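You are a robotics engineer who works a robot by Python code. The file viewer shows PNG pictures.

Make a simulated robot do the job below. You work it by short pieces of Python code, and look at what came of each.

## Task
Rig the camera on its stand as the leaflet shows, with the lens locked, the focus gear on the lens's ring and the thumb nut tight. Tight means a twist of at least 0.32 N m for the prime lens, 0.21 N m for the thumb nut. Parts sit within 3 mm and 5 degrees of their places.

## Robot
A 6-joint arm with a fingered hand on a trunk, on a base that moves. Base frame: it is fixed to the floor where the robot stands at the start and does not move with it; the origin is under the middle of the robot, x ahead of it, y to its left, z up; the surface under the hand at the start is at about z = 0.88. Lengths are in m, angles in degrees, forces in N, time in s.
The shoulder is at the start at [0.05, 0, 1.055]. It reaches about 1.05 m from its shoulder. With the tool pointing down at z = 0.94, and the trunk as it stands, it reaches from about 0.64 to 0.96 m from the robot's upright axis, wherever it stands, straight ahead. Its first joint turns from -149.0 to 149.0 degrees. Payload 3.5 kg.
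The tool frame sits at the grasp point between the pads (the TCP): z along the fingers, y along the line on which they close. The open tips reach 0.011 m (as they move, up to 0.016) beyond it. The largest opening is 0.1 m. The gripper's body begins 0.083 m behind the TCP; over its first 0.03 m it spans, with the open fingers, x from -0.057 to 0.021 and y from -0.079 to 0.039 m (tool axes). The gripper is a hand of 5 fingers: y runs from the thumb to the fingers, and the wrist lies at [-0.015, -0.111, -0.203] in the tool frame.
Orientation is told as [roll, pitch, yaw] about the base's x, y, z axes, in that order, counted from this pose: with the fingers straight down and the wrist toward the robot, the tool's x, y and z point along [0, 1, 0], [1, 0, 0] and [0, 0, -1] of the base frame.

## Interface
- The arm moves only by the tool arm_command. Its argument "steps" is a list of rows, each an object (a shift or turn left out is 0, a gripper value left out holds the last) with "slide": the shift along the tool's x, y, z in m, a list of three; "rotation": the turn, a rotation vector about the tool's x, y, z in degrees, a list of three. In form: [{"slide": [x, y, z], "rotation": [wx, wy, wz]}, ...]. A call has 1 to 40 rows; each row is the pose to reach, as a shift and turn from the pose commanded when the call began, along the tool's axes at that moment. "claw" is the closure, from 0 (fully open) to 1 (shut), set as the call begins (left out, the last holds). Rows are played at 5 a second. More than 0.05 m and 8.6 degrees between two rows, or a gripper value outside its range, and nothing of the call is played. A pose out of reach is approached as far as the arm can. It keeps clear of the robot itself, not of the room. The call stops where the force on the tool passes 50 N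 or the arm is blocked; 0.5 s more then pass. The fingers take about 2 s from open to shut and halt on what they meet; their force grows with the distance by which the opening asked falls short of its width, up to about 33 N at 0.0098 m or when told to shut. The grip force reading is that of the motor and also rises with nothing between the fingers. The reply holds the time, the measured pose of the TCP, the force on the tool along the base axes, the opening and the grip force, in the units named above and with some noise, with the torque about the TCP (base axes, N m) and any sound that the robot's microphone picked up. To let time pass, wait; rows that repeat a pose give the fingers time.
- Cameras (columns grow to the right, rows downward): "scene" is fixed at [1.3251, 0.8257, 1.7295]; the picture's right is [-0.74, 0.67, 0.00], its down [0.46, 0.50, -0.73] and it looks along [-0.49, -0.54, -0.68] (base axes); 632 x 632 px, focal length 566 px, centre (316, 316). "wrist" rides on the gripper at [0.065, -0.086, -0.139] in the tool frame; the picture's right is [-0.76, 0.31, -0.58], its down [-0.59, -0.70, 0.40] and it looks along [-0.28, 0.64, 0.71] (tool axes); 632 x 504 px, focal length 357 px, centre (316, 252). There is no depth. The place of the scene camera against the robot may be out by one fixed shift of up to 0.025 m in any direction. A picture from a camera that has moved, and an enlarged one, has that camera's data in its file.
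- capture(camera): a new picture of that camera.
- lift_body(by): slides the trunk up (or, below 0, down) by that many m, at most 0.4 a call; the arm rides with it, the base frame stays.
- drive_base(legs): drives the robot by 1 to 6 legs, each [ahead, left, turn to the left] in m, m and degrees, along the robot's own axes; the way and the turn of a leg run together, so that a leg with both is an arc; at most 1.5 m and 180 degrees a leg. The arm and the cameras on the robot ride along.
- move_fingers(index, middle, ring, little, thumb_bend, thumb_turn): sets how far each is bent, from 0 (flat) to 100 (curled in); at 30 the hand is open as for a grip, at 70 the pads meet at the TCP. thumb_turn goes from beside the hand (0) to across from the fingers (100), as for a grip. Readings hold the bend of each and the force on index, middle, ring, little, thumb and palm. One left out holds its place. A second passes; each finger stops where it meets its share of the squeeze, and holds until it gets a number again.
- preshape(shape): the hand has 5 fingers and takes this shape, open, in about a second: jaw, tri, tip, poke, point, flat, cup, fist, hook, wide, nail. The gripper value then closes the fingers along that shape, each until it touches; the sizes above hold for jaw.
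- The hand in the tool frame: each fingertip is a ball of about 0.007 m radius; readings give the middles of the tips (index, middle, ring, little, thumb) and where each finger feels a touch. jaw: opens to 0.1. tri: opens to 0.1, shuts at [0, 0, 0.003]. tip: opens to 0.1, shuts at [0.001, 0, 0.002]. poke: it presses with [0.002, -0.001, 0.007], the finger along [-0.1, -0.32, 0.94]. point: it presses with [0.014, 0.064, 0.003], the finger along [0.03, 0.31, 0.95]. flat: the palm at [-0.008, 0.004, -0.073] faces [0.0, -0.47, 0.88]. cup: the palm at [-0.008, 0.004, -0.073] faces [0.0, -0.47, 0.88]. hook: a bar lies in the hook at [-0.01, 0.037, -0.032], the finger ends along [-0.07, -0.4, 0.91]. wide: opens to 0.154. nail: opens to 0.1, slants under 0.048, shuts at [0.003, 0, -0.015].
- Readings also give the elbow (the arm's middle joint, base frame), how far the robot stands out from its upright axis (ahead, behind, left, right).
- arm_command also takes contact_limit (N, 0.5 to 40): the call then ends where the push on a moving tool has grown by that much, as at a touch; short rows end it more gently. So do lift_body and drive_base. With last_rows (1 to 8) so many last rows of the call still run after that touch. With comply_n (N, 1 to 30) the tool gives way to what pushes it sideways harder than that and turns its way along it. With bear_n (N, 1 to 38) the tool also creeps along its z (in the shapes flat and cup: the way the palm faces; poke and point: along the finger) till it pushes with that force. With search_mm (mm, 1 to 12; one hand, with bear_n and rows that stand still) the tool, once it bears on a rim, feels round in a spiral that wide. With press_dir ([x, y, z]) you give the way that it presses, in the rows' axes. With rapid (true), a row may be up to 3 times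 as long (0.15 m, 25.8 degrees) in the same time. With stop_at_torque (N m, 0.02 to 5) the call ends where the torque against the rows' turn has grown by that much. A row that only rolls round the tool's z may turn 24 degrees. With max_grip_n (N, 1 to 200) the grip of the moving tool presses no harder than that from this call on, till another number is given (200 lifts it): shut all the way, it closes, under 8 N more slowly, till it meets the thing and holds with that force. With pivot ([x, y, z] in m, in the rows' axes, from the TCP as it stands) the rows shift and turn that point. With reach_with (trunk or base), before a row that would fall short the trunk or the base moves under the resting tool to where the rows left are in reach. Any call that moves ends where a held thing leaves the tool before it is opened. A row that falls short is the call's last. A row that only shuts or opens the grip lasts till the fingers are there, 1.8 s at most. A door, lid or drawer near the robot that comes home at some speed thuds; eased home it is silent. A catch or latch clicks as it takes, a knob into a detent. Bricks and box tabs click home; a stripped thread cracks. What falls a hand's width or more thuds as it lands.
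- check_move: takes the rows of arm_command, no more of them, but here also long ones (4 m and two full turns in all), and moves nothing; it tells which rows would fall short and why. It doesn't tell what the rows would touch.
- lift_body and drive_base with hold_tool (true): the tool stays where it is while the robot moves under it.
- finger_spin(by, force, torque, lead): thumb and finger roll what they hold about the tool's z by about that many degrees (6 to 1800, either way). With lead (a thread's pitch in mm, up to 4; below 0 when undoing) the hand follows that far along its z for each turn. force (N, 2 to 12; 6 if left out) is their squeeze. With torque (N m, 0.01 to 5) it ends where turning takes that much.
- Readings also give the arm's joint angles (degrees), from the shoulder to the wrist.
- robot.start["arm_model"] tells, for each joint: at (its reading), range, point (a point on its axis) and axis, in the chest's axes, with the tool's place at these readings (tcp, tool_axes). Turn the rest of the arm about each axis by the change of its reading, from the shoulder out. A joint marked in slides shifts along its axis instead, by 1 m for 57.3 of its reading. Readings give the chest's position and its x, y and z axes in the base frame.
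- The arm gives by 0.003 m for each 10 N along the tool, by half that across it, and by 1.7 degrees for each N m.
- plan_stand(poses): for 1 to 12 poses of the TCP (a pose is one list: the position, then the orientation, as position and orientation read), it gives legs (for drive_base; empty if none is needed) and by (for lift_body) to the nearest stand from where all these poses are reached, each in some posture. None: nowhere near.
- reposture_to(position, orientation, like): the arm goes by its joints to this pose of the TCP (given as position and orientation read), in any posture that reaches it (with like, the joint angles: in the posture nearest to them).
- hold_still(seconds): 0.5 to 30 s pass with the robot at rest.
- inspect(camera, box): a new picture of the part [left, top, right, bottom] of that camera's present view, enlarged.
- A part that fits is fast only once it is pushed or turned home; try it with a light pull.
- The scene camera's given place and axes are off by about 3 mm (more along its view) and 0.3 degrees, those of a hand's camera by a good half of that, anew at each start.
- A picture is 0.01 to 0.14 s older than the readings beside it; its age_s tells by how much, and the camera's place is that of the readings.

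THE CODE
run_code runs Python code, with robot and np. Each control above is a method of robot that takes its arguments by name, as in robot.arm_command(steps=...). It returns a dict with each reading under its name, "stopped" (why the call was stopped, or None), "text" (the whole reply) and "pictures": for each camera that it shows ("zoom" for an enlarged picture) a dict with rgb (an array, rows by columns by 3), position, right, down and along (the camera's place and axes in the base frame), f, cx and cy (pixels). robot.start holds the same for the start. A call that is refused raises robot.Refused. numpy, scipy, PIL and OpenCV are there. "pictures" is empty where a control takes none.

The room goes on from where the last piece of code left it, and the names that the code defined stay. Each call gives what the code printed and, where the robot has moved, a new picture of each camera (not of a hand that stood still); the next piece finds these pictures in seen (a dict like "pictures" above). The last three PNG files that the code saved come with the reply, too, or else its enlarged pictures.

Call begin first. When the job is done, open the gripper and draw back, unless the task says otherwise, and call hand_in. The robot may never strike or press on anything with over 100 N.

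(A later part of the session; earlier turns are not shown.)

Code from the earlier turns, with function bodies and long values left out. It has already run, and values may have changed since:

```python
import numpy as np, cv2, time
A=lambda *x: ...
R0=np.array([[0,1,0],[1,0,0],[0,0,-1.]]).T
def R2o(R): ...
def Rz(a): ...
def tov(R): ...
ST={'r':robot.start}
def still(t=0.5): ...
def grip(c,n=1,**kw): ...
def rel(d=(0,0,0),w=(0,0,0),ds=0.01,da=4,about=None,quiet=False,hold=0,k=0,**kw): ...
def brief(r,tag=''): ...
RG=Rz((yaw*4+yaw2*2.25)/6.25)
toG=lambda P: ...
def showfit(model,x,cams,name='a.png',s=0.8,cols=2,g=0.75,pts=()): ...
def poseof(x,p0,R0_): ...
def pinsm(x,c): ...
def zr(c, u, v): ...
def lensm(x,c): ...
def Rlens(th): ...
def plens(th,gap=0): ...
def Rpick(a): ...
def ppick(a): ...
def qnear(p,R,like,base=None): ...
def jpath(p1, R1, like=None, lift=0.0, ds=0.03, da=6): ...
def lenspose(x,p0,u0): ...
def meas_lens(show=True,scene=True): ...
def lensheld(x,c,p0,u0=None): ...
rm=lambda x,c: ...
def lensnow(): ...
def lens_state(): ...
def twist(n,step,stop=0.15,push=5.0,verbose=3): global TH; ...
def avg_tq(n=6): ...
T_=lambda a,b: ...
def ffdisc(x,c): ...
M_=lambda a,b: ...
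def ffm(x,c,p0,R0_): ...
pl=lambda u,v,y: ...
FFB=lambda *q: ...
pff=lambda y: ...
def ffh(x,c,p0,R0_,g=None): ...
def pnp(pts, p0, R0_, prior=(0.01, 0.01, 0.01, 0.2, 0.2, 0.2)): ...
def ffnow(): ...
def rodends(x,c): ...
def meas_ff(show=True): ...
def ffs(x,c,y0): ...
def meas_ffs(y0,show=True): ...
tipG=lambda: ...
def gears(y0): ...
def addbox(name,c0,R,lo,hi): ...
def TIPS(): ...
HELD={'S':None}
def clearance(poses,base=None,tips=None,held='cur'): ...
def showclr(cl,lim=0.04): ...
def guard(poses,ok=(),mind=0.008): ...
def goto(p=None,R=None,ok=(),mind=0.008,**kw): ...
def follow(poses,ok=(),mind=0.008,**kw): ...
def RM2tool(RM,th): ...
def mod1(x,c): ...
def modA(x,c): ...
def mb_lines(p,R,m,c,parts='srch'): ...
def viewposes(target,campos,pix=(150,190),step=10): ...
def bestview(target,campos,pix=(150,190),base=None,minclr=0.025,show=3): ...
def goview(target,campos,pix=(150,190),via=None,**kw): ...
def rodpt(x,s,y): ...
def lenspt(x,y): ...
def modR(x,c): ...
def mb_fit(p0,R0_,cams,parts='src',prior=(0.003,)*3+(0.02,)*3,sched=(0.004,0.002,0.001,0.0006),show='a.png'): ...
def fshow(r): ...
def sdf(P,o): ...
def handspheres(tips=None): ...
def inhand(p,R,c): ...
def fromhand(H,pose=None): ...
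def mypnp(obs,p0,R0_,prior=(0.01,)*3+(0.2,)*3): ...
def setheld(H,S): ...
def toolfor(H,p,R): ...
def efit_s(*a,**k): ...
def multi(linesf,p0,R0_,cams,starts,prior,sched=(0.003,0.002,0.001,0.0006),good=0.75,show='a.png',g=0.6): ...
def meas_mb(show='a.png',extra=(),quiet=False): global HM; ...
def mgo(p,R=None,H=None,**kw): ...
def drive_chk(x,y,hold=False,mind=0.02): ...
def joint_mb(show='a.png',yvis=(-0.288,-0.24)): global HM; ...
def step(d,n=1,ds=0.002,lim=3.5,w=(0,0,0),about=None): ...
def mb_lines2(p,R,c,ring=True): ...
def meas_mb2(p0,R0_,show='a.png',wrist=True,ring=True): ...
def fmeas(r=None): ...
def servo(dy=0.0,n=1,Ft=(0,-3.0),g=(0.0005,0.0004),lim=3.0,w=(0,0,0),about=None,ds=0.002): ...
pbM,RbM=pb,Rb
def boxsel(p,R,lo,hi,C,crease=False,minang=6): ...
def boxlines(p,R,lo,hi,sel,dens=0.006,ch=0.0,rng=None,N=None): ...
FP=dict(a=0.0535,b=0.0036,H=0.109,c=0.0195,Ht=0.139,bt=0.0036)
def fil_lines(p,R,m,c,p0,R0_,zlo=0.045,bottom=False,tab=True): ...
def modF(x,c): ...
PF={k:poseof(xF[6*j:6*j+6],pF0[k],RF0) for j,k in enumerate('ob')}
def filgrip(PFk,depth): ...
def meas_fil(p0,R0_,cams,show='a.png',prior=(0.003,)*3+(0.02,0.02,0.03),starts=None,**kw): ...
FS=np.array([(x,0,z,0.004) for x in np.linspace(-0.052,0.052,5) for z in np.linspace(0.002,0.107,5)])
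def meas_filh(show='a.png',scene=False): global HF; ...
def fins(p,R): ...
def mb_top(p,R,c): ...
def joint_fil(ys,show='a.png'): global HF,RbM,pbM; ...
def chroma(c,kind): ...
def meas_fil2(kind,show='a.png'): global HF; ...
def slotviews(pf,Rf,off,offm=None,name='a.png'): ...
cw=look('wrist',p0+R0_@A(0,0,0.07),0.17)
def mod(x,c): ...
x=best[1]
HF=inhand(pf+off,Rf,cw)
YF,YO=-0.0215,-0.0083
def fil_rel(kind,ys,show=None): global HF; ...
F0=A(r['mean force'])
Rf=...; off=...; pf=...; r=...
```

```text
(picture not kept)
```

```python
def fil_align(kind,ys,h=0.003,n=5):
    for i in range(n):
        pf,Rf,off,e,w=fil_rel(kind,ys)
        if abs(e[0])<0.0005 and abs(e[1])<0.0007 and abs(w[2])<0.6 and abs(w[1])<0.6 and abs(w[0])<1: return True
        rel(RbM@A(-e[0],-e[1],h-e[2]),-RbM@w,about=pf,ds=0.002,hold=2,quiet=True)
    return False
def mstep(d,n=1,lim=2.0,ds=0.002,hold=4):
    for i in range(n):
        r=rel(RbM@A(d),ds=ds,hold=hold,quiet=True); F=RbM.T@(A(r.get('mean force',r['contact_force']))-F0); p,R=fromhand(HF)
        print('  F in M',((RbM.T@(p-pbM))*1000).round(1),'dF',F.round(1),'T',(RbM.T@A(r['torque'])).round(2),r['stopped'] or '',[l for l in r['text'].split('\n') if 'heard' in l])
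        if r['stopped'] or np.linalg.norm(F)>lim: return False
    return True
if fil_align('b',YF):
    mstep((0,0,-0.002),6,lim=1.5)
    pf,Rf,off,e,w=fil_rel('b',YF); SV=slotviews(pf,Rf,off,off)
else: mute()
```

```text
fil 105 156 off [ 0.1 -0.2 -0.8] TCP in F [ -0.6   0.4 127.5] e [0.23 3.52 3.73] w [1.36 0.15 3.35]
  fil 112 156 off [ 1.4  1.2 -0.5] TCP in F [ -0.6  -0.2 127.8] e [-2.78 -2.9   2.86] w [-1.19  0.94  1.13]
  fil 104 156 off [ 0.7 -1.  -1. ] TCP in F [ -0.4   0.7 127.6] e [0.81 0.96 3.32] w [-0.15 -0.28 -0.21]
  fil 102 156 off [ 0.2 -1.  -1.6] TCP in F [ -0.4   0.9 128.6] e [0.16 2.15 3.44] w [ 0.9  -0.1  -0.68]
  fil 108 156 off [ 1.  -0.4  0.7] TCP in F [ -1.9   0.9 127.3] e [ 0.28 -1.24  2.01] w [-0.15 -0.37 -2.14]
at 1177 s; pictures: scene, wrist, m.png
```

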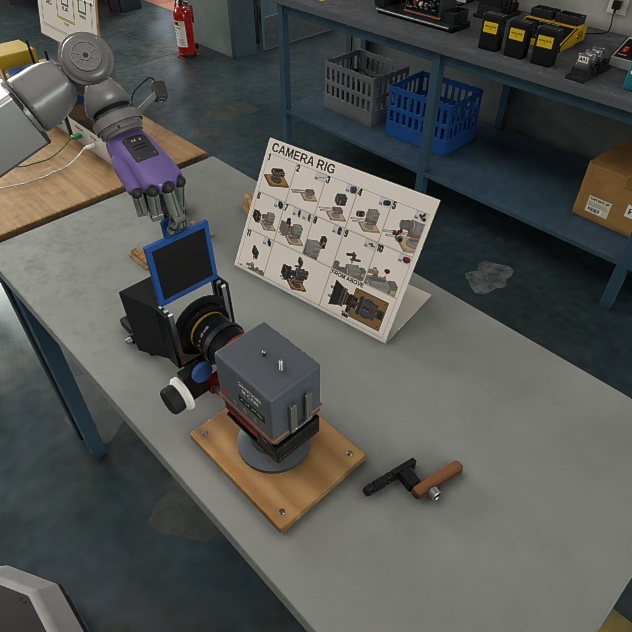

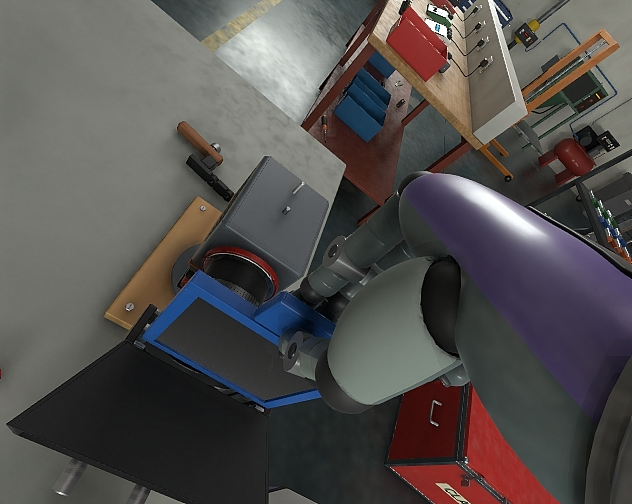

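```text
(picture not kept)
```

```python
pf,Rf,off,e,w=fil_rel('b',YF)
rel(RbM@A(-0.6*e[0],-0.6*e[1],-e[2]-0.001),-0.6*RbM@w,about=pf,ds=0.002,hold=4,quiet=True); print(RbM.T@(A(ST['r']['mean force'])-F0))
mstep((0,0,-0.002),4,lim=1.5)
pf,Rf,off,e,w=fil_rel('b',YF); SV=slotviews(pf,Rf,off,off)
```

```text
fil 105 156 off [ 1.5 -0.1 -0.3] TCP in F [ -0.6  -0.1 129.3] e [ 0.7  -0.38  3.76] w [-0.23 -0.14 -0.96]
[ 0.1315  0.0263 -0.271 ]
  F in M [ -0.1 -22.8  52.8] dF [0.2 0.2 0.1] T [ 0.04  0.02 -0.01]  []
  F in M [  1.4 -21.6  52.7] dF [ 0.  -0.1 -0.3] T [0.03 0.03 0.03]  []
  F in M [  1.3 -22.2  49.6] dF [ 0.4 -0.1  0. ] T [-0.01  0.01 -0.04]  []
  F in M [  0.6 -22.1  47.6] dF [-0.   0.  -0.1] T [ 0.04 -0.04  0.  ]  []
  fil 109 156 off [ 0.1 -0.2  0.5] TCP in F [  1.2   1.  127.5] e [-0.19 -1.57 -9.07] w [-0.42 -0.35  0.15]
at 1183 s; pictures: scene, wrist, a.png
```

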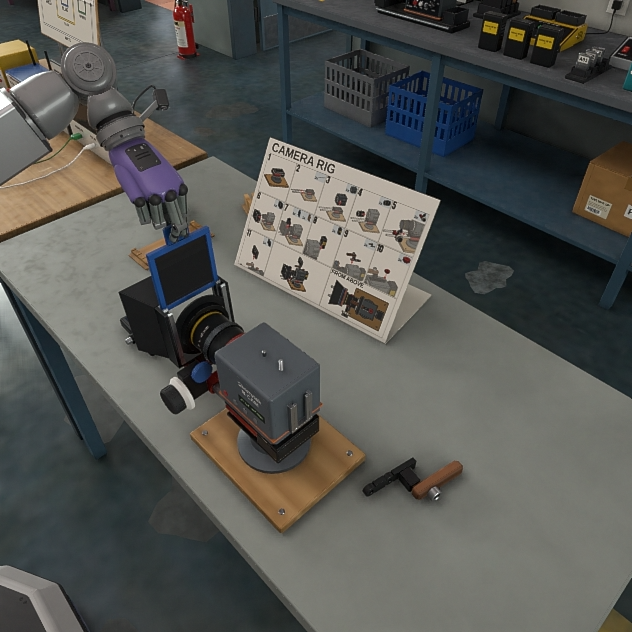

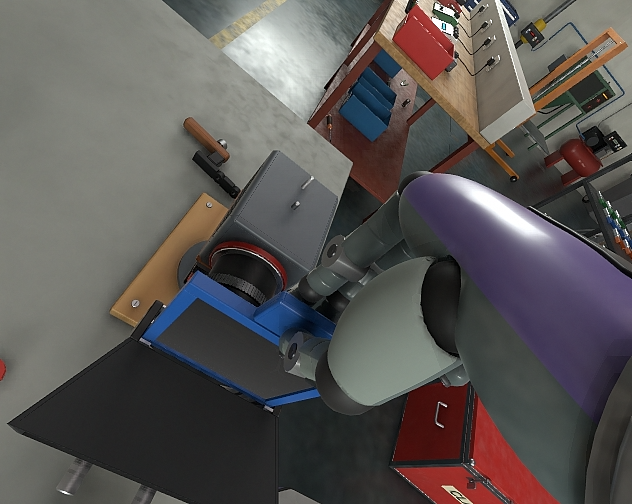

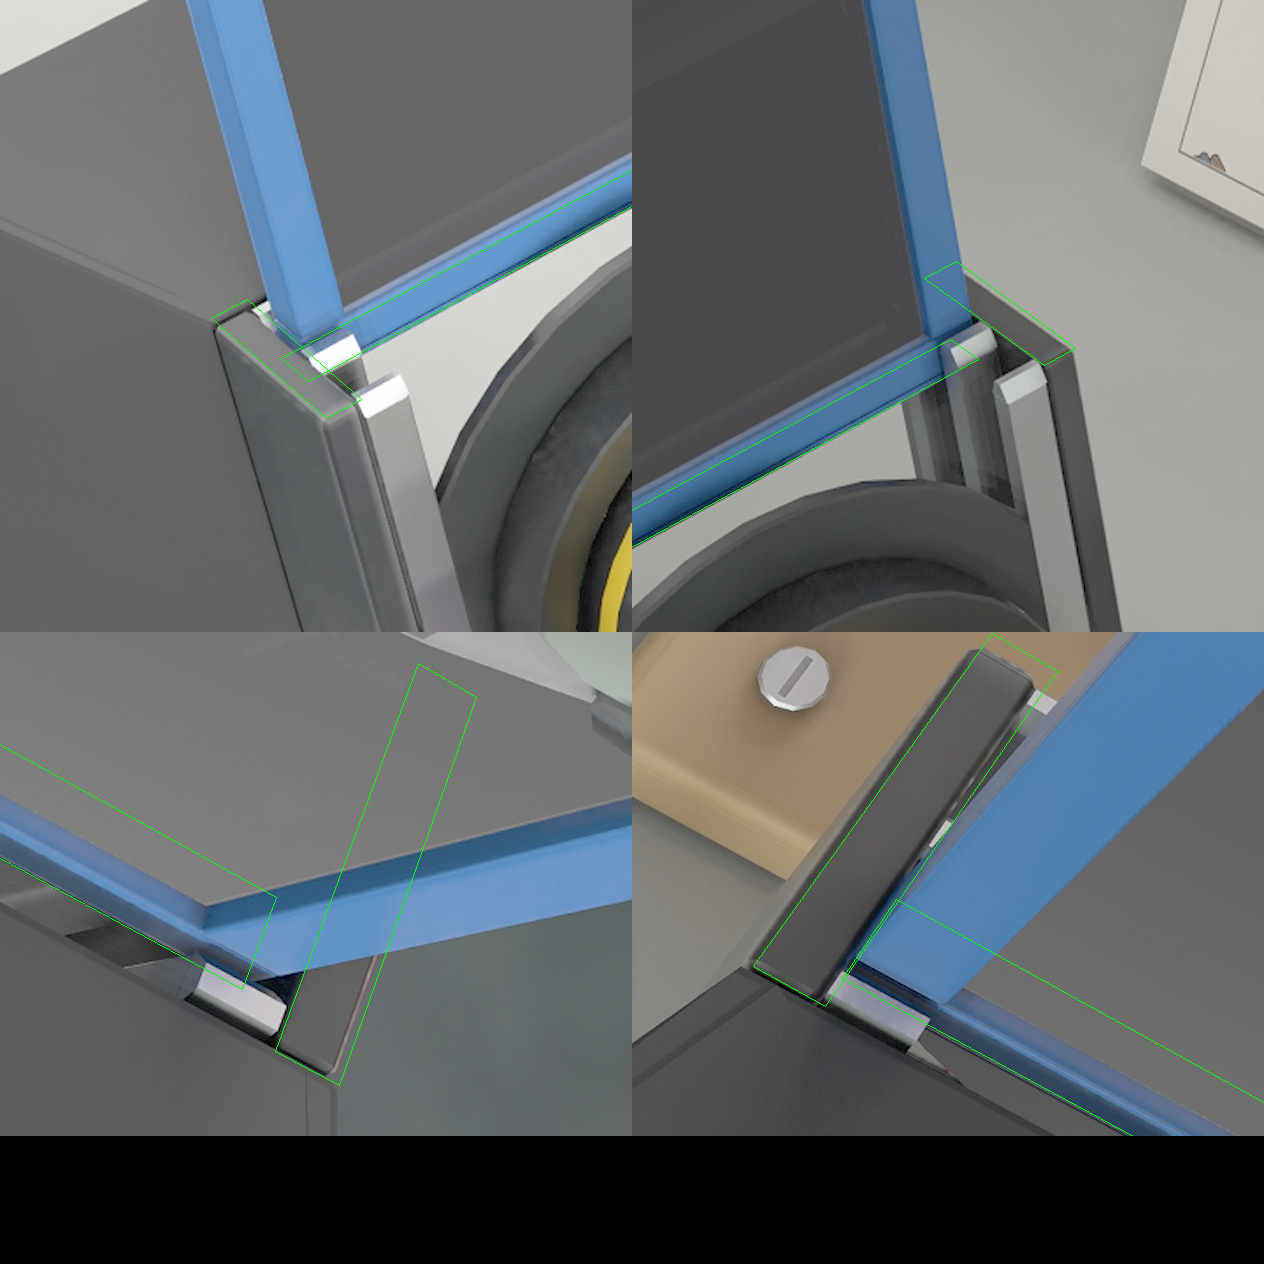

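```python
def mdown(dz,n=1,lim=2.0,g=0.0005,ds=0.003,zstop=None):
    for i in range(n):
        F=RbM.T@(A(ST['r'].get('mean force',ST['r']['contact_force']))-F0); c=np.clip(F[:2]*g,-0.001,0.001)*(np.abs(F[:2])>0.3)
        if not mstep((c[0],c[1],dz),1,lim,ds): return False
    return True
rel(RbM@A(0,0.0008,0),hold=4,quiet=True)
ok=mdown(-0.008,12,lim=2.5)
if ok: ok=mdown(-0.002,6,lim=1.8)
z=look('scene',pbM+RbM@A(0,-0.02,0.03),0.2,'a.png',1.3)
```

```text
F in M [  0.2 -22.8  41. ] dF [-0.1 -0.1 -0. ] T [-0.03 -0.04  0.02]  []
  F in M [ -0.1 -22.5  34.1] dF [ 0.1 -0.2 -0.6] T [ 0.02 -0.01 -0.03]  []
  F in M [  0.  -22.1  26.1] dF [-0.3  0.  -0.3] T [ 0.04 -0.   -0.01]  []
  F in M [  0.5 -21.5  18.7] dF [-0.4 -0.6 -0.3] T [-0.01 -0.03 -0.02]  []
  F in M [  0.4 -23.6   9.5] dF [-0.1 -0.2 -0.3] T [0.01 0.   0.02]  []
  F in M [  0.4 -24.    0.8] dF [-0.1 -0.1 -0.3] T [ 0.03 -0.04 -0.02]  []
  F in M [  0.  -23.3  -7.4] dF [-0.  -0.2 -0.4] T [ 0.01 -0.01  0.03]  []
  F in M [ -0.9 -23.5 -13.9] dF [ 0.3  0.1 -0.1] T [-0.01 -0.   -0.01]  []
  F in M [  0.  -21.8 -22.5] dF [ 0.4 -0.2 -0.2] T [ 0.01  0.02 -0.01]  []
  F in M [ -0.5 -22.5 -30.2] dF [ 0.2 -0.3 -0.5] T [ 0.01 -0.   -0.02]  []
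  F in M [ -0.2 -22.2 -38.1] dF [-0.2 -0.7 -0.4] T [0.01 0.06 0.04]  []
  F in M [  0.9 -21.7 -46.4] dF [ 1.  -0.   0.3] T [ 0.01 -0.02  0.01]  []
  F in M [ -0.1 -23.3 -49.4] dF [-0.2 -0.1 -0.3] T [ 0.03 -0.02 -0.02]  []
  F in M [  0.  -23.9 -49.8] dF [ 0.1 -0.2 -0. ] T [ 0.01  0.01 -0.01]  []
  F in M [ -1.  -23.3 -53.8] dF [0.9 0.2 0.4] T [ 0.03 -0.02  0.02]  []
  F in M [ -0.7 -23.9 -53.2] dF [-0.4 -0.1  3.9] T [ 0.01 -0.04 -0.04]  []
at 1207 s; pictures: scene, wrist, a.png
```

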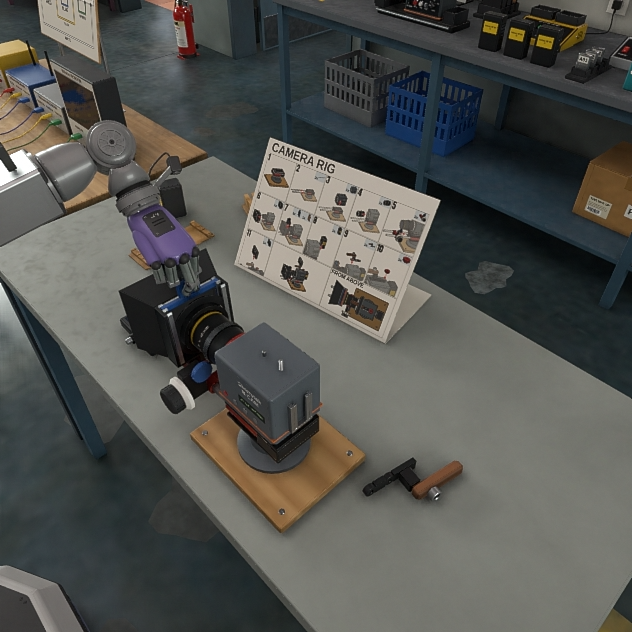

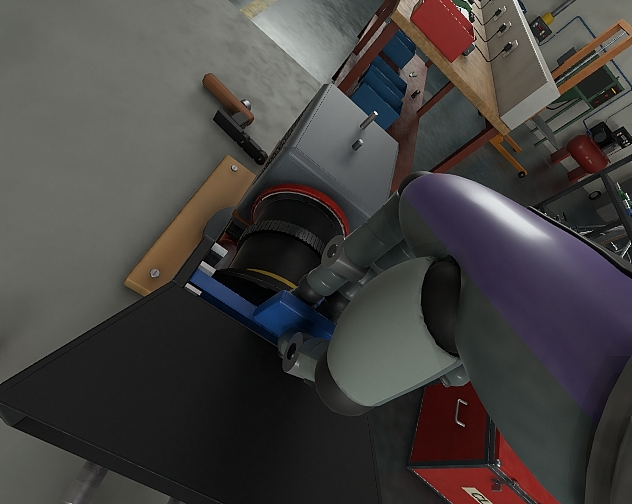

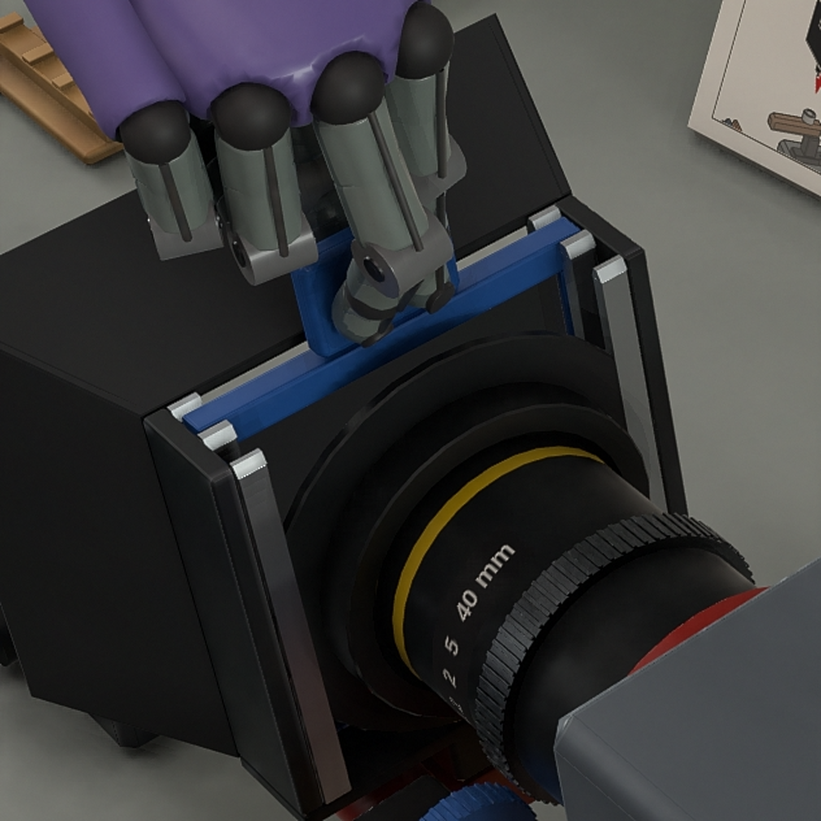

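```python
mstep((0,0,-0.001),2,lim=5.5); brief(ST['r'])
mstep((0,0,0.0012),1,lim=9)
F=RbM.T@(A(ST['r']['mean force'])-F0)
if F[2]>2.5: mstep((0,0,0.0008),1,lim=9)
grip(1,n=3,max_grip_n=3); r=grip(0.75,n=3,max_grip_n=20)
HELD['S']=None
rel((0,0,0.03),ds=0.006,contact_limit=2.5,quiet=True); rel((0,0,0.07),quiet=True); still(0.5)
def meas_box(show='a.png'):
    global pbM,RbM
    cs=look('scene',pbM+RbM@A(0,-0.03,0),0.24)
    def mod(x,c):
        p,R=poseof(x,pbM+RbM@A(0,-0.013,-0.085),RbM); p=p-R@A(0,-0.013,-0.085); return mb_lines2(p,R,c,False)
    x,n,N=efit_s(mod,np.zeros(6),[cs],sched=(0.002,0.001,0.0006),prior=[0.0004,0.003,0.0002,0.02,0.005,0.01])
    p,R=poseof(x,pbM+RbM@A(0,-0.013,-0.085),RbM); cl=toG(p); p=p-R@A(0,-0.013,-0.085)
    if show: showfit(mod,x,[cs],show,s=1.3,g=0.5,cols=1)
    print('  box',n,N,'G',(toG(p)*1000).round(1),'rot',tov(RG.T@R).round(2),'clamp',(cl*1000).round(1)); return p,R
pb,Rb=meas_box()
```

```text
F in M [  0.8 -23.6 -53.2] dF [-0.6 -0.3  5.4] T [-0.04  0.    0.03]  []
  F in M [  0.4 -23.6 -53.3] dF [-0.3 -0.1  7.4] T [-0.02  0.    0.03]  []
 t=1209.2 p=[1.0095, 0.1691, 1.1252] o=[1.3, -2.1, 90.2] F=[-0.34, -0.31, 6.31] T=[-0.02, 0.0, 0.03] w=0.0042 g=12.2 touch: [[0.0091, 0.0016, 0.0025], [-0.0091, 0.0026, 0.0027], -, -, [-0.0001, -0.0066, 0.0017]]
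  F in M [  0.7 -23.8 -53.1] dF [-0.2  0.2  5.4] T [ 0.03 -0.01  0.01]  []
  F in M [  0.5 -23.7 -52.9] dF [ 0.  -0.4  3.5] T [0.02 0.02 0.02]  []
grip t=1212.6 p=[1.0095, 0.169, 1.1256] o=[1.2, -2.1, 90.1] F=[0.02, 0.07, 2.29] T=[0.01, -0.01, 0.01] w=0.005 g=3.6 touch: [[0.0095, 0.0016, 0.0032], [-0.0081, 0.0037, 0.0024], -, -, [-0.0004, -0.005, 0.0036]]
  ff [2.0, 1.7, 0.0, 0.0, 3.8, 0.1]
grip t=1214.8 p=[1.0087, 0.1693, 1.1248] o=[1.0, -2.1, 90.1] F=[-0.19, -0.1, 0.18] T=[0.01, -0.03, 0.02] w=0.0237 g=0.0 
  ff [0.0, 0.1, 0.1, 0.1, 0.0, 0.0]
  box 76 87 G [   0.4 -174.3 1052.4] rot [ 1.44  0.23 -1.15] clamp [  -0.2 -185.1  967.1]
at 1219 s; pictures: scene, wrist, a.png
```

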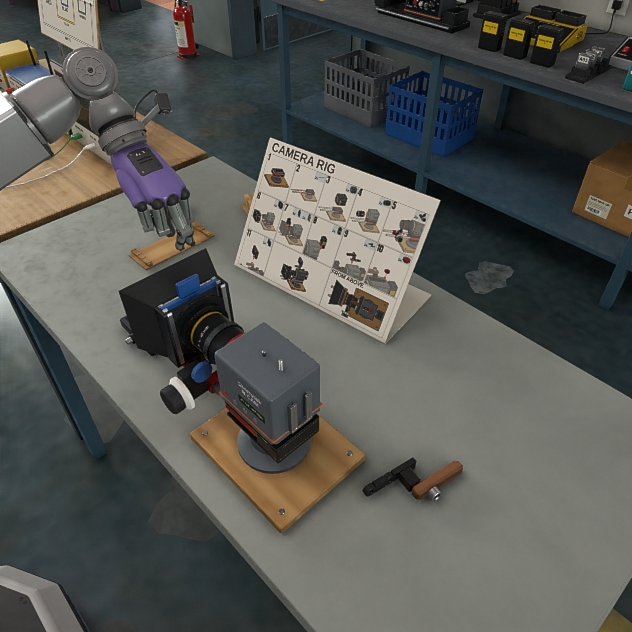

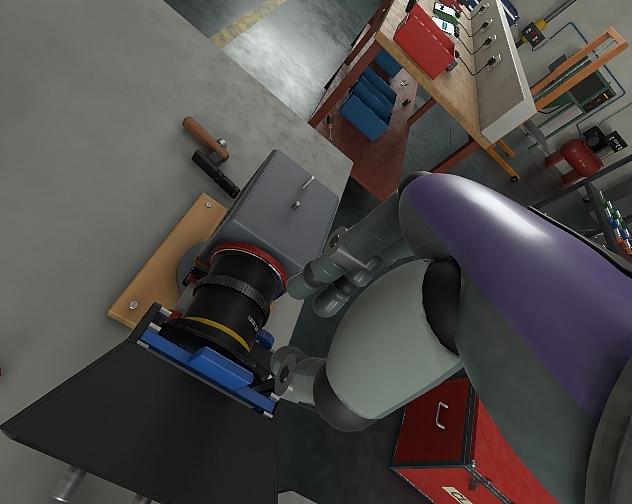

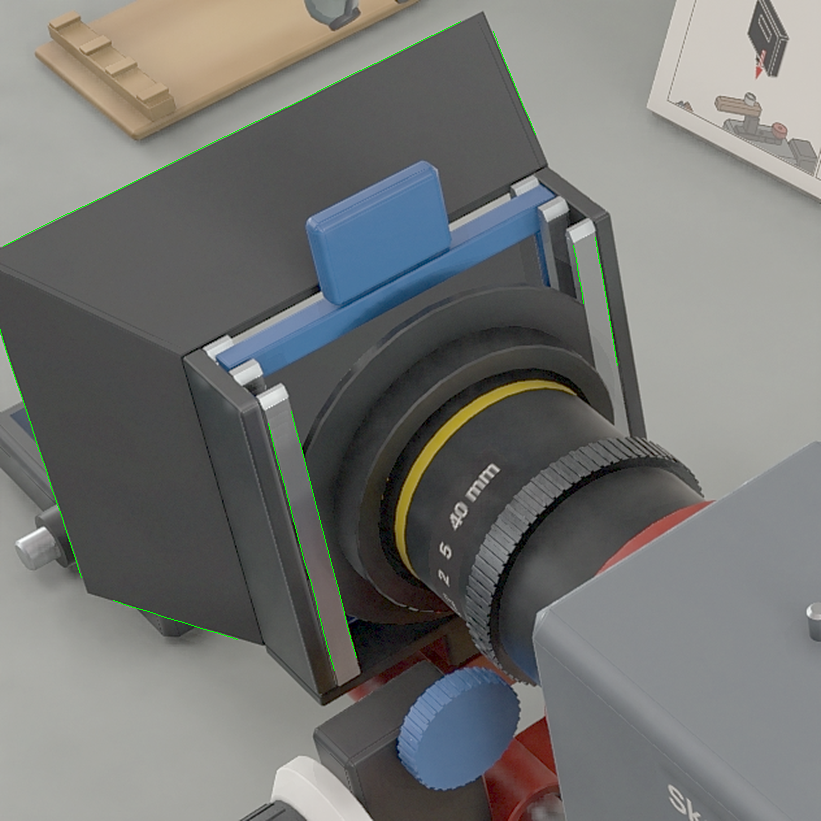

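```python
pbM,RbM=pb,Rb
addbox('tabs',pbM,RbM,(-0.02,-0.026,0.05),(0.02,-0.004,0.085))
goto(A(1.0,0.05,1.27),Rz(165)@R0); grip(0.68,n=1)
drive_chk(1.72,-0.28); drive_chk(1.44,-0.28)
pg,Rg=filgrip((PF['o'][0]-A(0,0,0.001),PF['o'][1]),0.006); print(pg,R2o(Rg),showclr(clearance([(pg,Rg)]),0.06))
goto(pg+A(0.03,-0.02,0.14),Rg,quiet=True); goto(pg+A(0,0,0.045),Rg); still(0.5)
cw=look('wrist',PF['o'][0]+A(0,0,0.09),0.16)
p0,R0_=PF['o'][0]-A(0,0,0.001),PF['o'][1]
def mod(x,c): return fil_lines(p0+x,R0_,FP,c,p0,R0_)
x,n,N=efit_s(mod,np.zeros(3),[cw],sched=(0.003,0.002,0.001,0.0006),prior=[0.002,0.002,0.0007]); print(n,N,x*1000); showfit(mod,x,[cw],'a.png',s=1.2,cols=1)
```

```text
goto t=1222.1 p=[1.0008, 0.0504, 1.2698] o=[-0.1, 0.1, 165.2] F=[0.2, 0.2, 0.4] T=[0.0, -0.03, -0.04] w=0.0237 g=0.1 
grip t=1222.7 p=[1.0008, 0.0505, 1.2697] o=[0.0, 0.1, 165.2] F=[0.08, 0.07, 0.12] T=[0.03, -0.01, -0.02] w=0.0328 g=0.0 
  ff [0.0, 0.0, 0.1, 0.0, 0.0, 0.0]
  drive clr {}
drive t=1224.7 p=[1.001, -0.2273, 1.27] o=[0.2, 0.0, 165.1] F=[0.2, 0.1, -0.1] T=[-0.02, 0.02, -0.01] w=0.0326 g=0.1 
  base [  1.7198  -0.2769 180.1      1.2102]
  drive clr {}
drive t=1226.9 p=[0.7274, -0.2311, 1.2698] o=[0.1, -0.1, 165.1] F=[0.3, 0.1, -0.1] T=[-0.01, 0.0, 0.0] w=0.0326 g=0.2 
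  base [  1.4496  -0.2817 180.2      1.211 ]
[ 0.5376 -0.2122  1.0203] [  0.       0.     161.0748] {'rack': (-21, 'finger4'), 'leaflet': (52, 'palm')}
goto t=1231.2 p=[0.5363, -0.2119, 1.0647] o=[-0.1, 0.0, 161.1] F=[0.5, 0.1, -0.1] T=[0.03, 0.0, 0.01] w=0.0326 g=0.0 
29 59 [-1.0815  0.4152 -0.1335]
at 1232 s; pictures: scene, wrist, a.png
```

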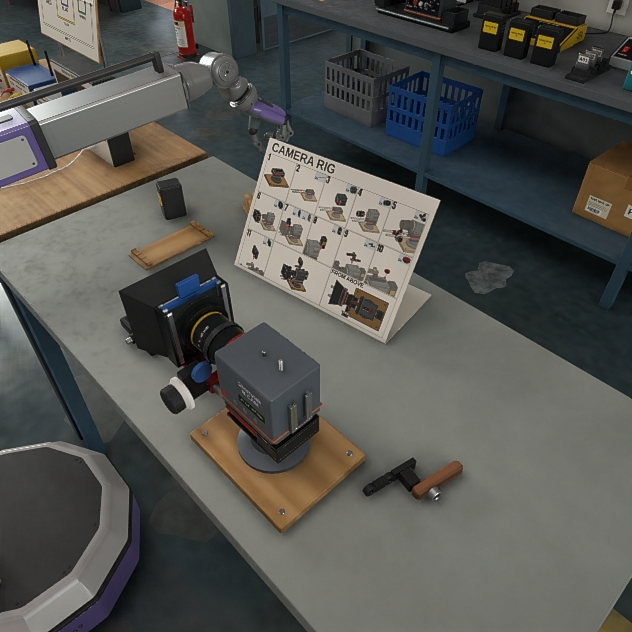

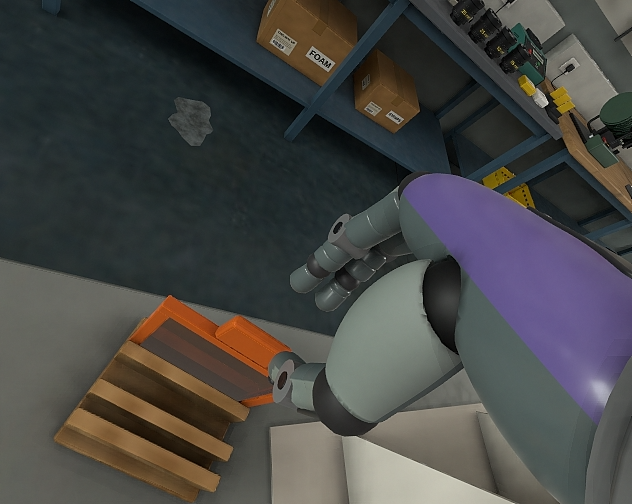

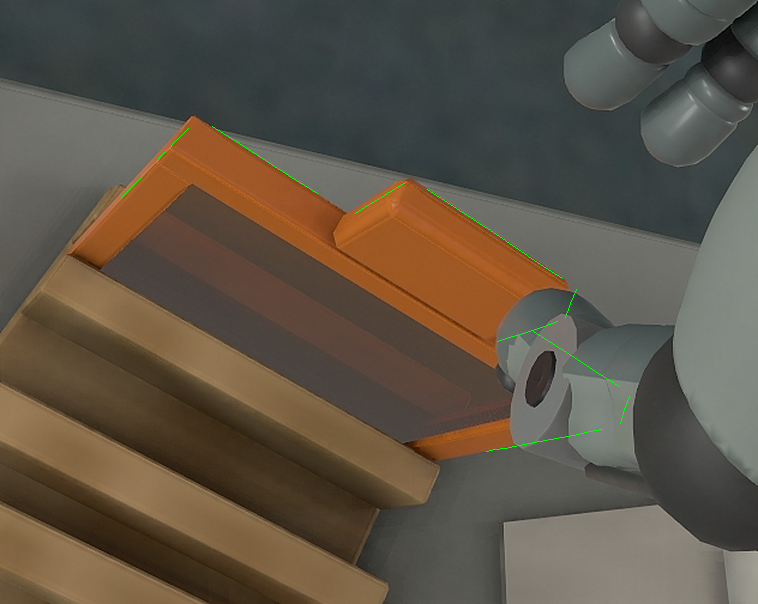

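```python
pg2=pg+A(-0.001,-0.0003,0.0)
r=goto(pg2,Rg,ok=('rack',),contact_limit=2.5,ds=0.008)
if not r['stopped']:
    r=grip(1,n=6,max_grip_n=4); fshow(r)
    r=grip(0.97,n=4,max_grip_n=200); fshow(r)
    if r['finger_force']>5:
        r=rel((0,0,0.012),ds=0.003,hold=4)
        r=rel((0,0,0.05),ds=0.005,hold=4,contact_limit=3); fshow(r)
cw=look('wrist',pg+A(0,0,-0.01),0.2,'a.png',1.4)
```

```text
goto t=1234.2 p=[0.5363, -0.2131, 1.0202] o=[-0.1, 0.0, 161.1] F=[0.2, 0.4, -0.7] T=[0.01, -0.02, -0.02] w=0.0326 g=0.0 
grip t=1237.1 p=[0.5363, -0.2131, 1.0202] o=[-0.1, 0.0, 161.1] F=[0.09, -0.11, -0.04] T=[-0.02, 0.02, -0.01] w=0.0095 g=3.9 touch: [[0.0074, 0.0028, 0.0027], [-0.0087, 0.0032, 0.0035], -, -, [0.0001, -0.0057, 0.0024]]
  ff [1.3, 1.4, 0.1, 0.1, 2.8, 0.1]
  tips [[0.008, 0.009, 0.0022], [-0.0081, 0.009, 0.0026], [-0.023, -0.0195, -0.0491], [-0.0314, -0.0175, -0.0569], [-0.0007, -0.0104, 0.0024]] bend [70.0, 69.0, 99.0, 100.0, 67.0, 100.0] ff [1.3, 1.4, 0.1, 0.1, 2.8, 0.1] tri
grip t=1238.7 p=[0.5361, -0.2131, 1.0206] o=[-0.1, 0.0, 161.1] F=[-0.1, -0.13, -0.11] T=[-0.02, 0.03, 0.06] w=0.0033 g=1.8 touch: [[0.0094, 0.003, 0.0035], [-0.0087, 0.0026, 0.0043], -, -, [-0.0006, -0.0046, 0.0034]]
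  ff [1.6, 2.0, 0.0, 0.0, 3.5, 0.1]
  tips [[0.0089, 0.0082, 0.0027], [-0.0086, 0.009, 0.0037], [-0.0231, -0.0179, -0.0508], [-0.0322, -0.0181, -0.058], [-0.0007, -0.0104, 0.0024]] bend [69.0, 69.0, 99.0, 100.0, 69.0, 100.0] ff [1.6, 2.0, 0.0, 0.0, 3.5, 0.1] tri
at 1239 s; pictures: scene, wrist, a.png
```

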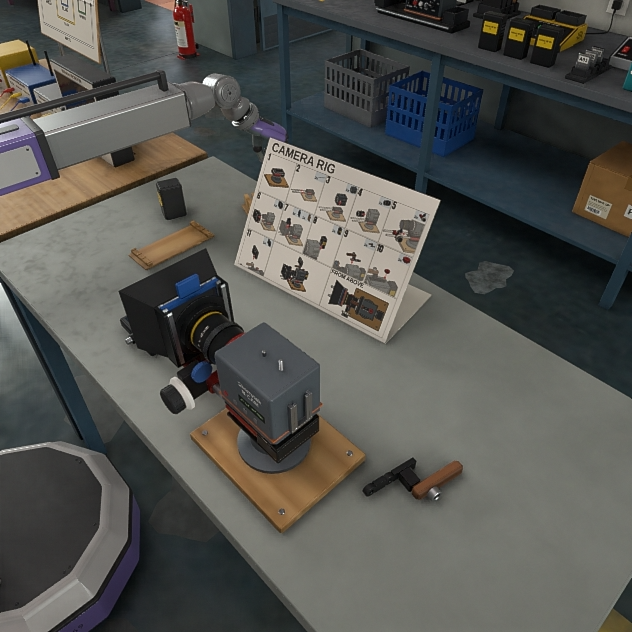

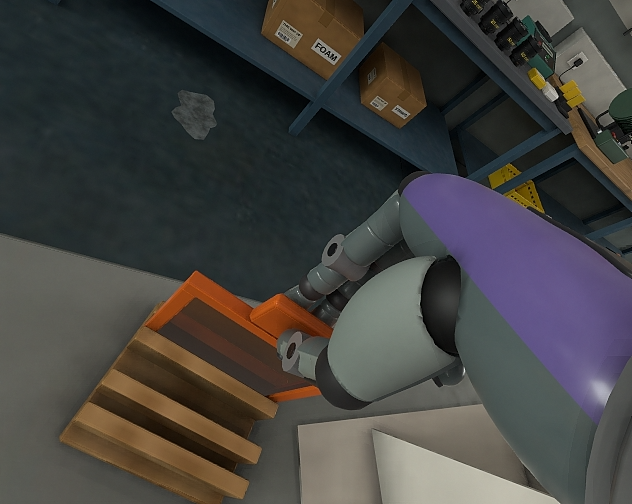

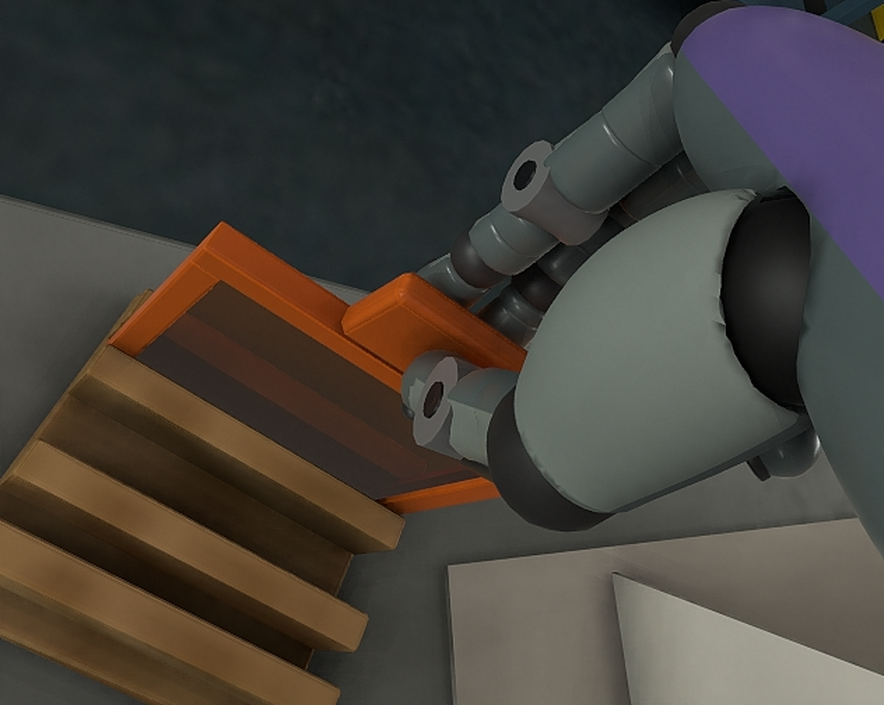

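```python
r=grip(1,n=5,max_grip_n=12); fshow(r)
r=rel((0,0,0.012),ds=0.003,hold=4)
r=rel((0,0,0.05),ds=0.005,hold=4,contact_limit=3); fshow(r)
assert r['finger_force']>8 and not r['stopped']
HF=(A(-0.0005,-0.001,0.1325),R0.T@Rz(-90)); setheld(HF,FS)
rel((0.03,-0.03,0.10),ds=0.015,quiet=True)
goto(A(0.72,-0.27,1.29),Rz(170)@R0,ds=0.02,quiet=True)
drive_chk(1.72,-0.28); drive_chk(1.72,0.0)
pt,Rt=toolfor(HF,pbM+RbM@A(0,YO,0.105),RbM)
goto(pt+A(0,0,0.005),Rt,ds=0.02); still(0.5)
pf,Rf,off,e,w=fil_rel('o',YO,'a.png')
```

```text
grip t=1240.0 p=[0.5363, -0.2131, 1.0202] o=[-0.1, 0.0, 161.1] F=[0.2, -0.3, 0.26] T=[0.02, 0.01, -0.02] w=0.0036 g=11.8 touch: [[0.0091, 0.0031, 0.0013], [-0.0092, 0.003, 0.0032], -, -, [-0.0005, -0.0051, 0.0026]]
  ff [5.9, 5.7, 0.1, 0.1, 11.5, 0.0]
  tips [[0.0084, 0.008, 0.0013], [-0.0092, 0.0085, 0.003], [-0.023, -0.0194, -0.0549], [-0.0319, -0.0189, -0.0623], [0.0001, -0.0097, 0.0029]] bend [70.0, 70.0, 100.0, 100.0, 68.0, 100.0] ff [5.9, 5.7, 0.1, 0.1, 11.5, 0.0] tri
rel t=1241.7 p=[0.5378, -0.2123, 1.0315] o=[-0.1, 0.0, 161.1] F=[0.05, -0.16, -1.03] T=[0.0, 0.0, 0.01] w=0.0035 g=12.5 touch: [[0.0088, 0.0026, 0.0022], [-0.0094, 0.0033, 0.0028], -, -, [0.0, -0.005, 0.003]]
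rel t=1244.7 p=[0.5362, -0.213, 1.0826] o=[-0.1, 0.0, 161.1] F=[-0.09, 0.27, -1.17] T=[-0.02, -0.04, 0.0] w=0.0046 g=12.5 touch: [[0.0078, 0.0028, 0.0024], [-0.009, 0.0029, 0.0033], -, -, [-0.0003, -0.0053, 0.0033]]
  tips [[0.0082, 0.0079, 0.002], [-0.0092, 0.0085, 0.003], [-0.023, -0.0194, -0.0549], [-0.0342, -0.0193, -0.0625], [0.0001, -0.0097, 0.0029]] bend [69.0, 70.0, 100.0, 100.0, 68.0, 100.0] ff [5.5, 5.1, 0.0, 0.0, 10.7, 0.0] tri
  drive clr {}
drive t=1251.5 p=[0.9896, -0.2687, 1.2898] o=[-0.1, 0.3, 170.0] F=[1.2, -0.3, -1.2] T=[0.0, 0.0, 0.01] w=0.0038 g=12.1 touch: [[0.0086, 0.0032, 0.0016], [-0.0089, 0.0026, 0.0032], -, -, [0.0001, -0.0046, 0.003]]
  base [  1.7172  -0.278  180.       1.2118]
  drive clr {'mb': (52, 'held')}
drive t=1253.6 p=[0.9927, 0.0076, 1.2898] o=[-0.1, 0.3, 169.9] F=[0.5, 0.1, -0.7] T=[0.0, 0.01, 0.0] w=0.0038 g=12.1 touch: [[0.009, 0.0023, 0.0023], [-0.0093, 0.0026, 0.0034], -, -, [0.0003, -0.0052, 0.0033]]
  base [  1.7168  -0.004  179.9      1.211 ]
goto t=1257.1 p=[1.0094, 0.1809, 1.2951] o=[0.0, -1.1, 90.5] F=[0.0, -0.5, -1.2] T=[0.0, 0.0, -0.02] w=0.004 g=11.8 touch: [[0.0083, 0.0034, 0.0019], [-0.0082, 0.0033, 0.0024], -, -, [0.0005, -0.0058, 0.0033]]
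  fil 119 156 off [0.5 2.  0.5] TCP in F [  1.4  -1.  132.9] e [ 0.53  1.79 51.39] w [ 0.28 -1.   -2.74]
at 1258 s; pictures: scene, wrist, a.png
```

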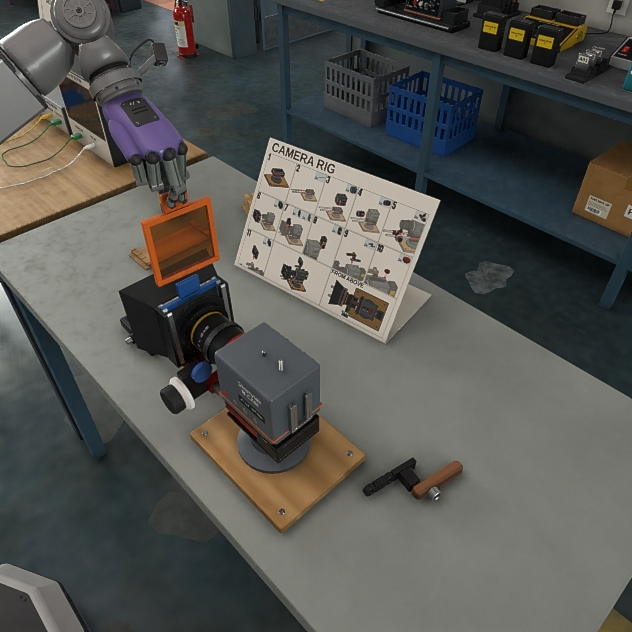

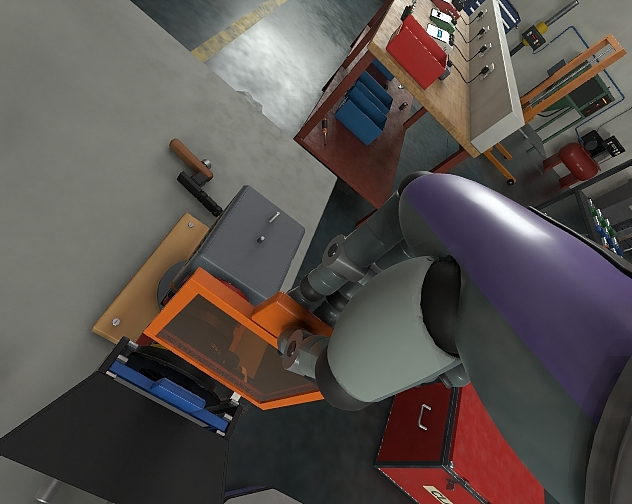

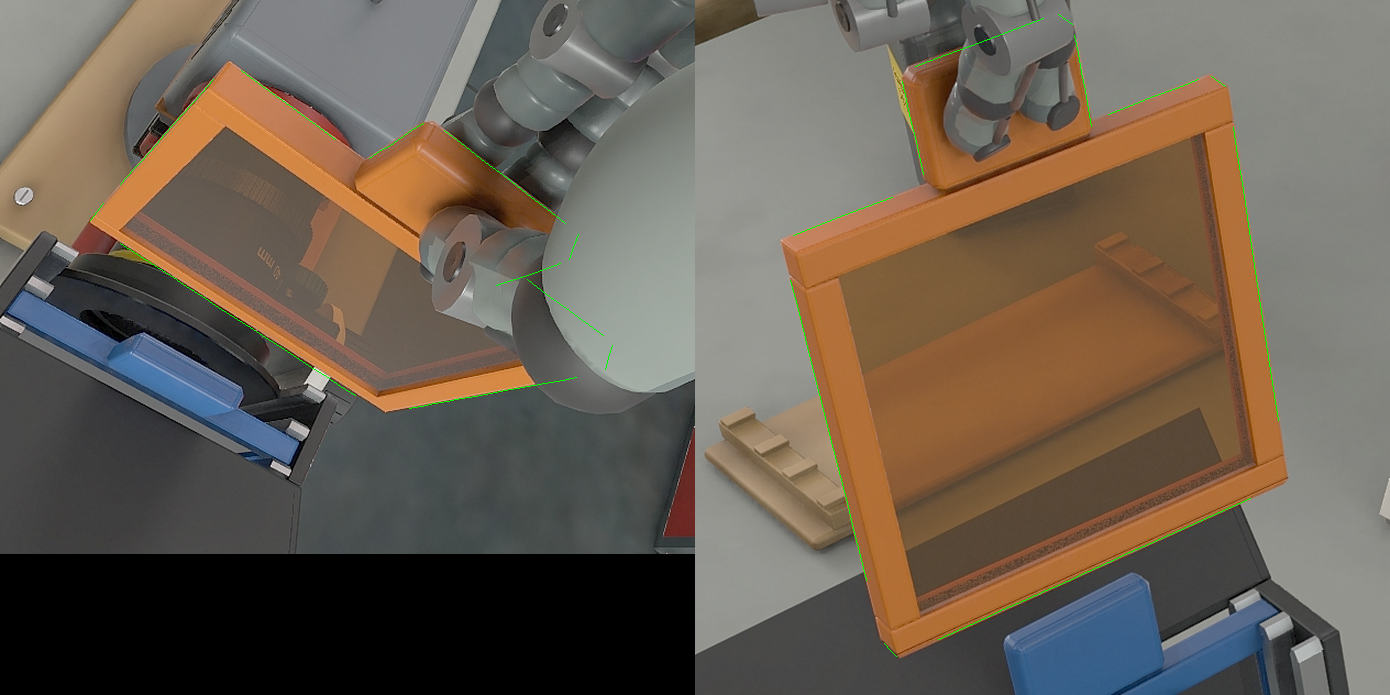

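```python
rel(RbM@A(-0.6*e[0],-0.3*e[1],-0.015),-RbM@w,about=pf,ds=0.004,hold=3,quiet=True)
r=still(1); F0=A(r['mean force'])
pf,Rf,off,e,w=fil_rel('o',YO)
r=rel(RbM@A(-0.6*e[0],-0.6*e[1]+0.0005,0.005-e[2]),-0.6*RbM@w,about=pf,ds=0.004,hold=3,quiet=True,contact_limit=2); print(r['stopped'])
pf,Rf,off,e,w=fil_rel('o',YO); SV=slotviews(pf,Rf,off,off)
```

```text
fil 114 156 off [  1.6   9.3 -12.7] TCP in F [ -2.3  -6.9 146.7] e [-0.    0.66 37.07] w [0.06 0.05 0.63]
None
  fil 84 156 off [ 0.1  0.8 15.5] TCP in F [  1.5  -0.5 131.7] e [-0.35  2.46 -9.87] w [0.44 0.15 1.89]
at 1263 s; pictures: scene, wrist, a.png
```

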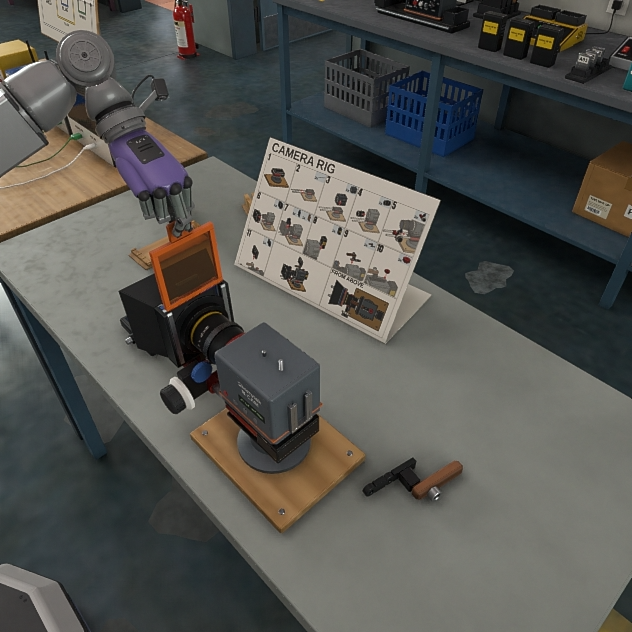

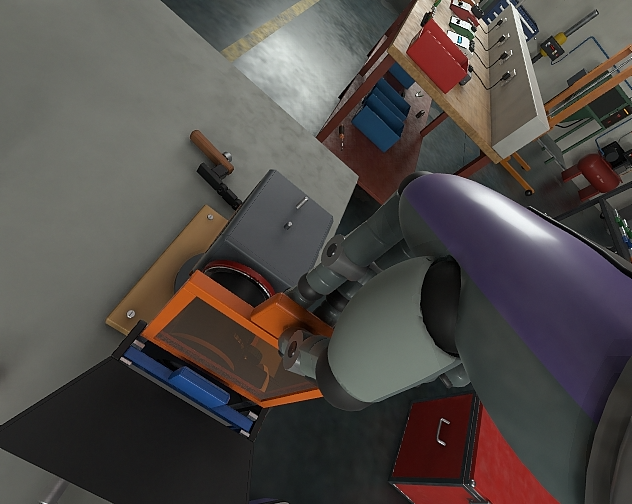

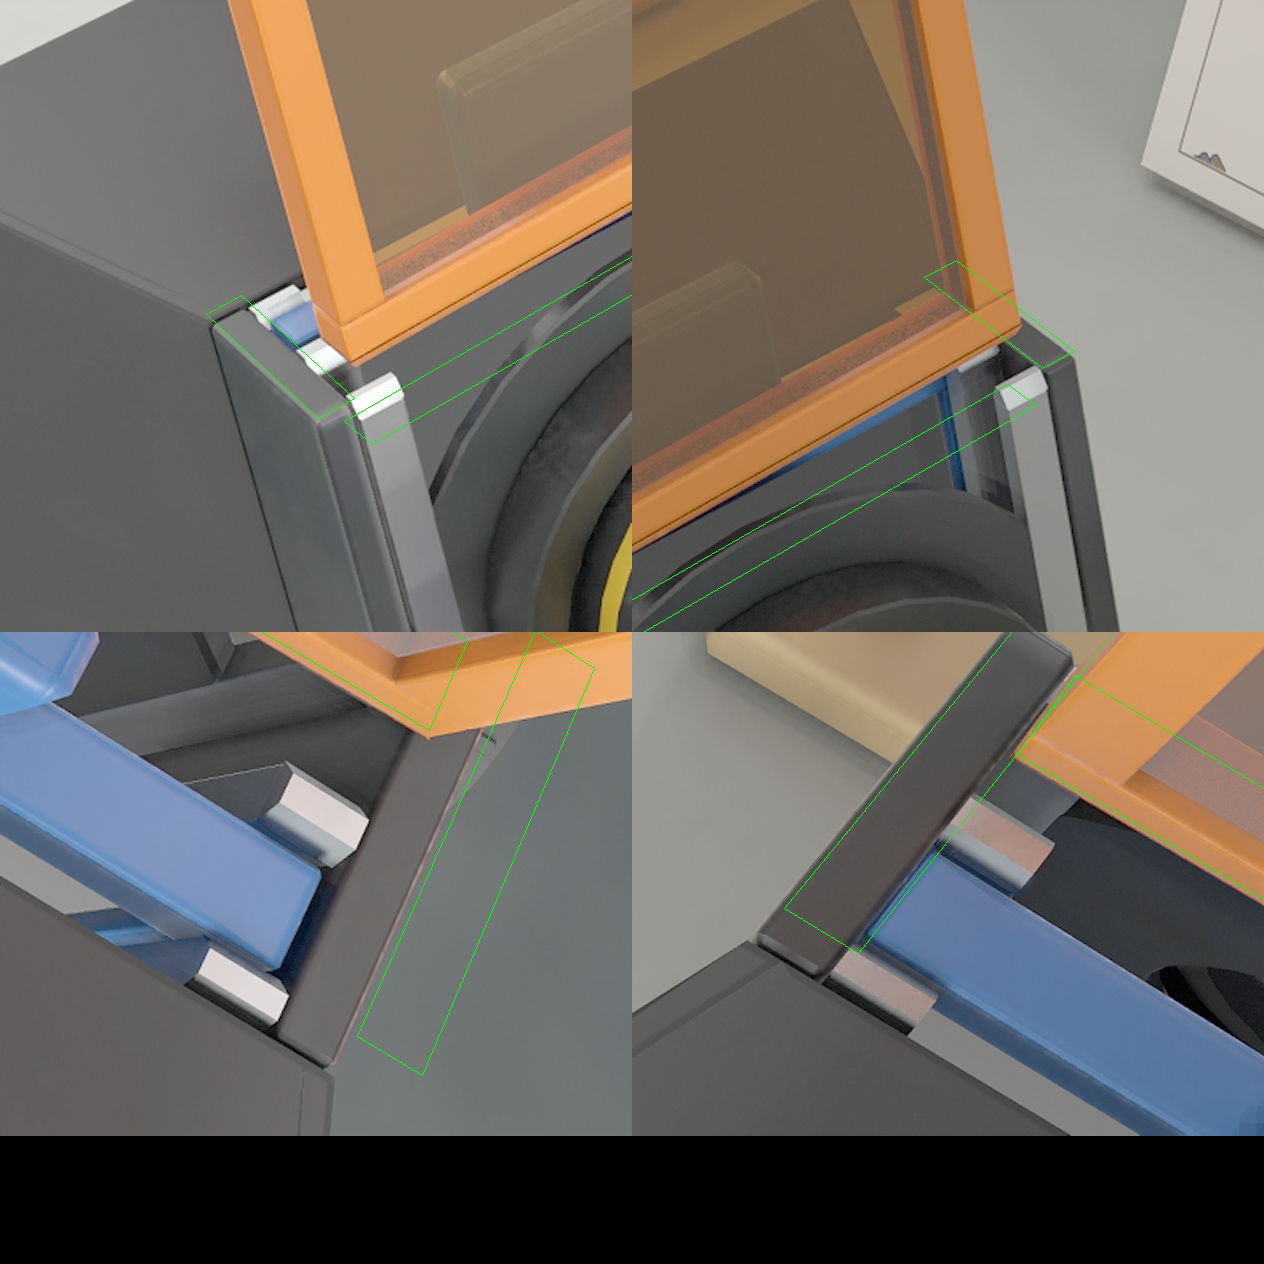

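```python
HF=(-HF[1]@A(0.0014,-0.0008,0.1329),HF[1])
pf,Rf,off,e,w=fil_rel('o',YO,'b.png'); SV=slotviews(pf,Rf,off,off)
```

```text
fil 105 156 off [0.2 1.9 0.9] TCP in F [  1.5  -0.7 132. ] e [-0.56  1.88  4.45] w [0.4  0.16 1.83]
at 1263 s; pictures: b.png, a.png
```

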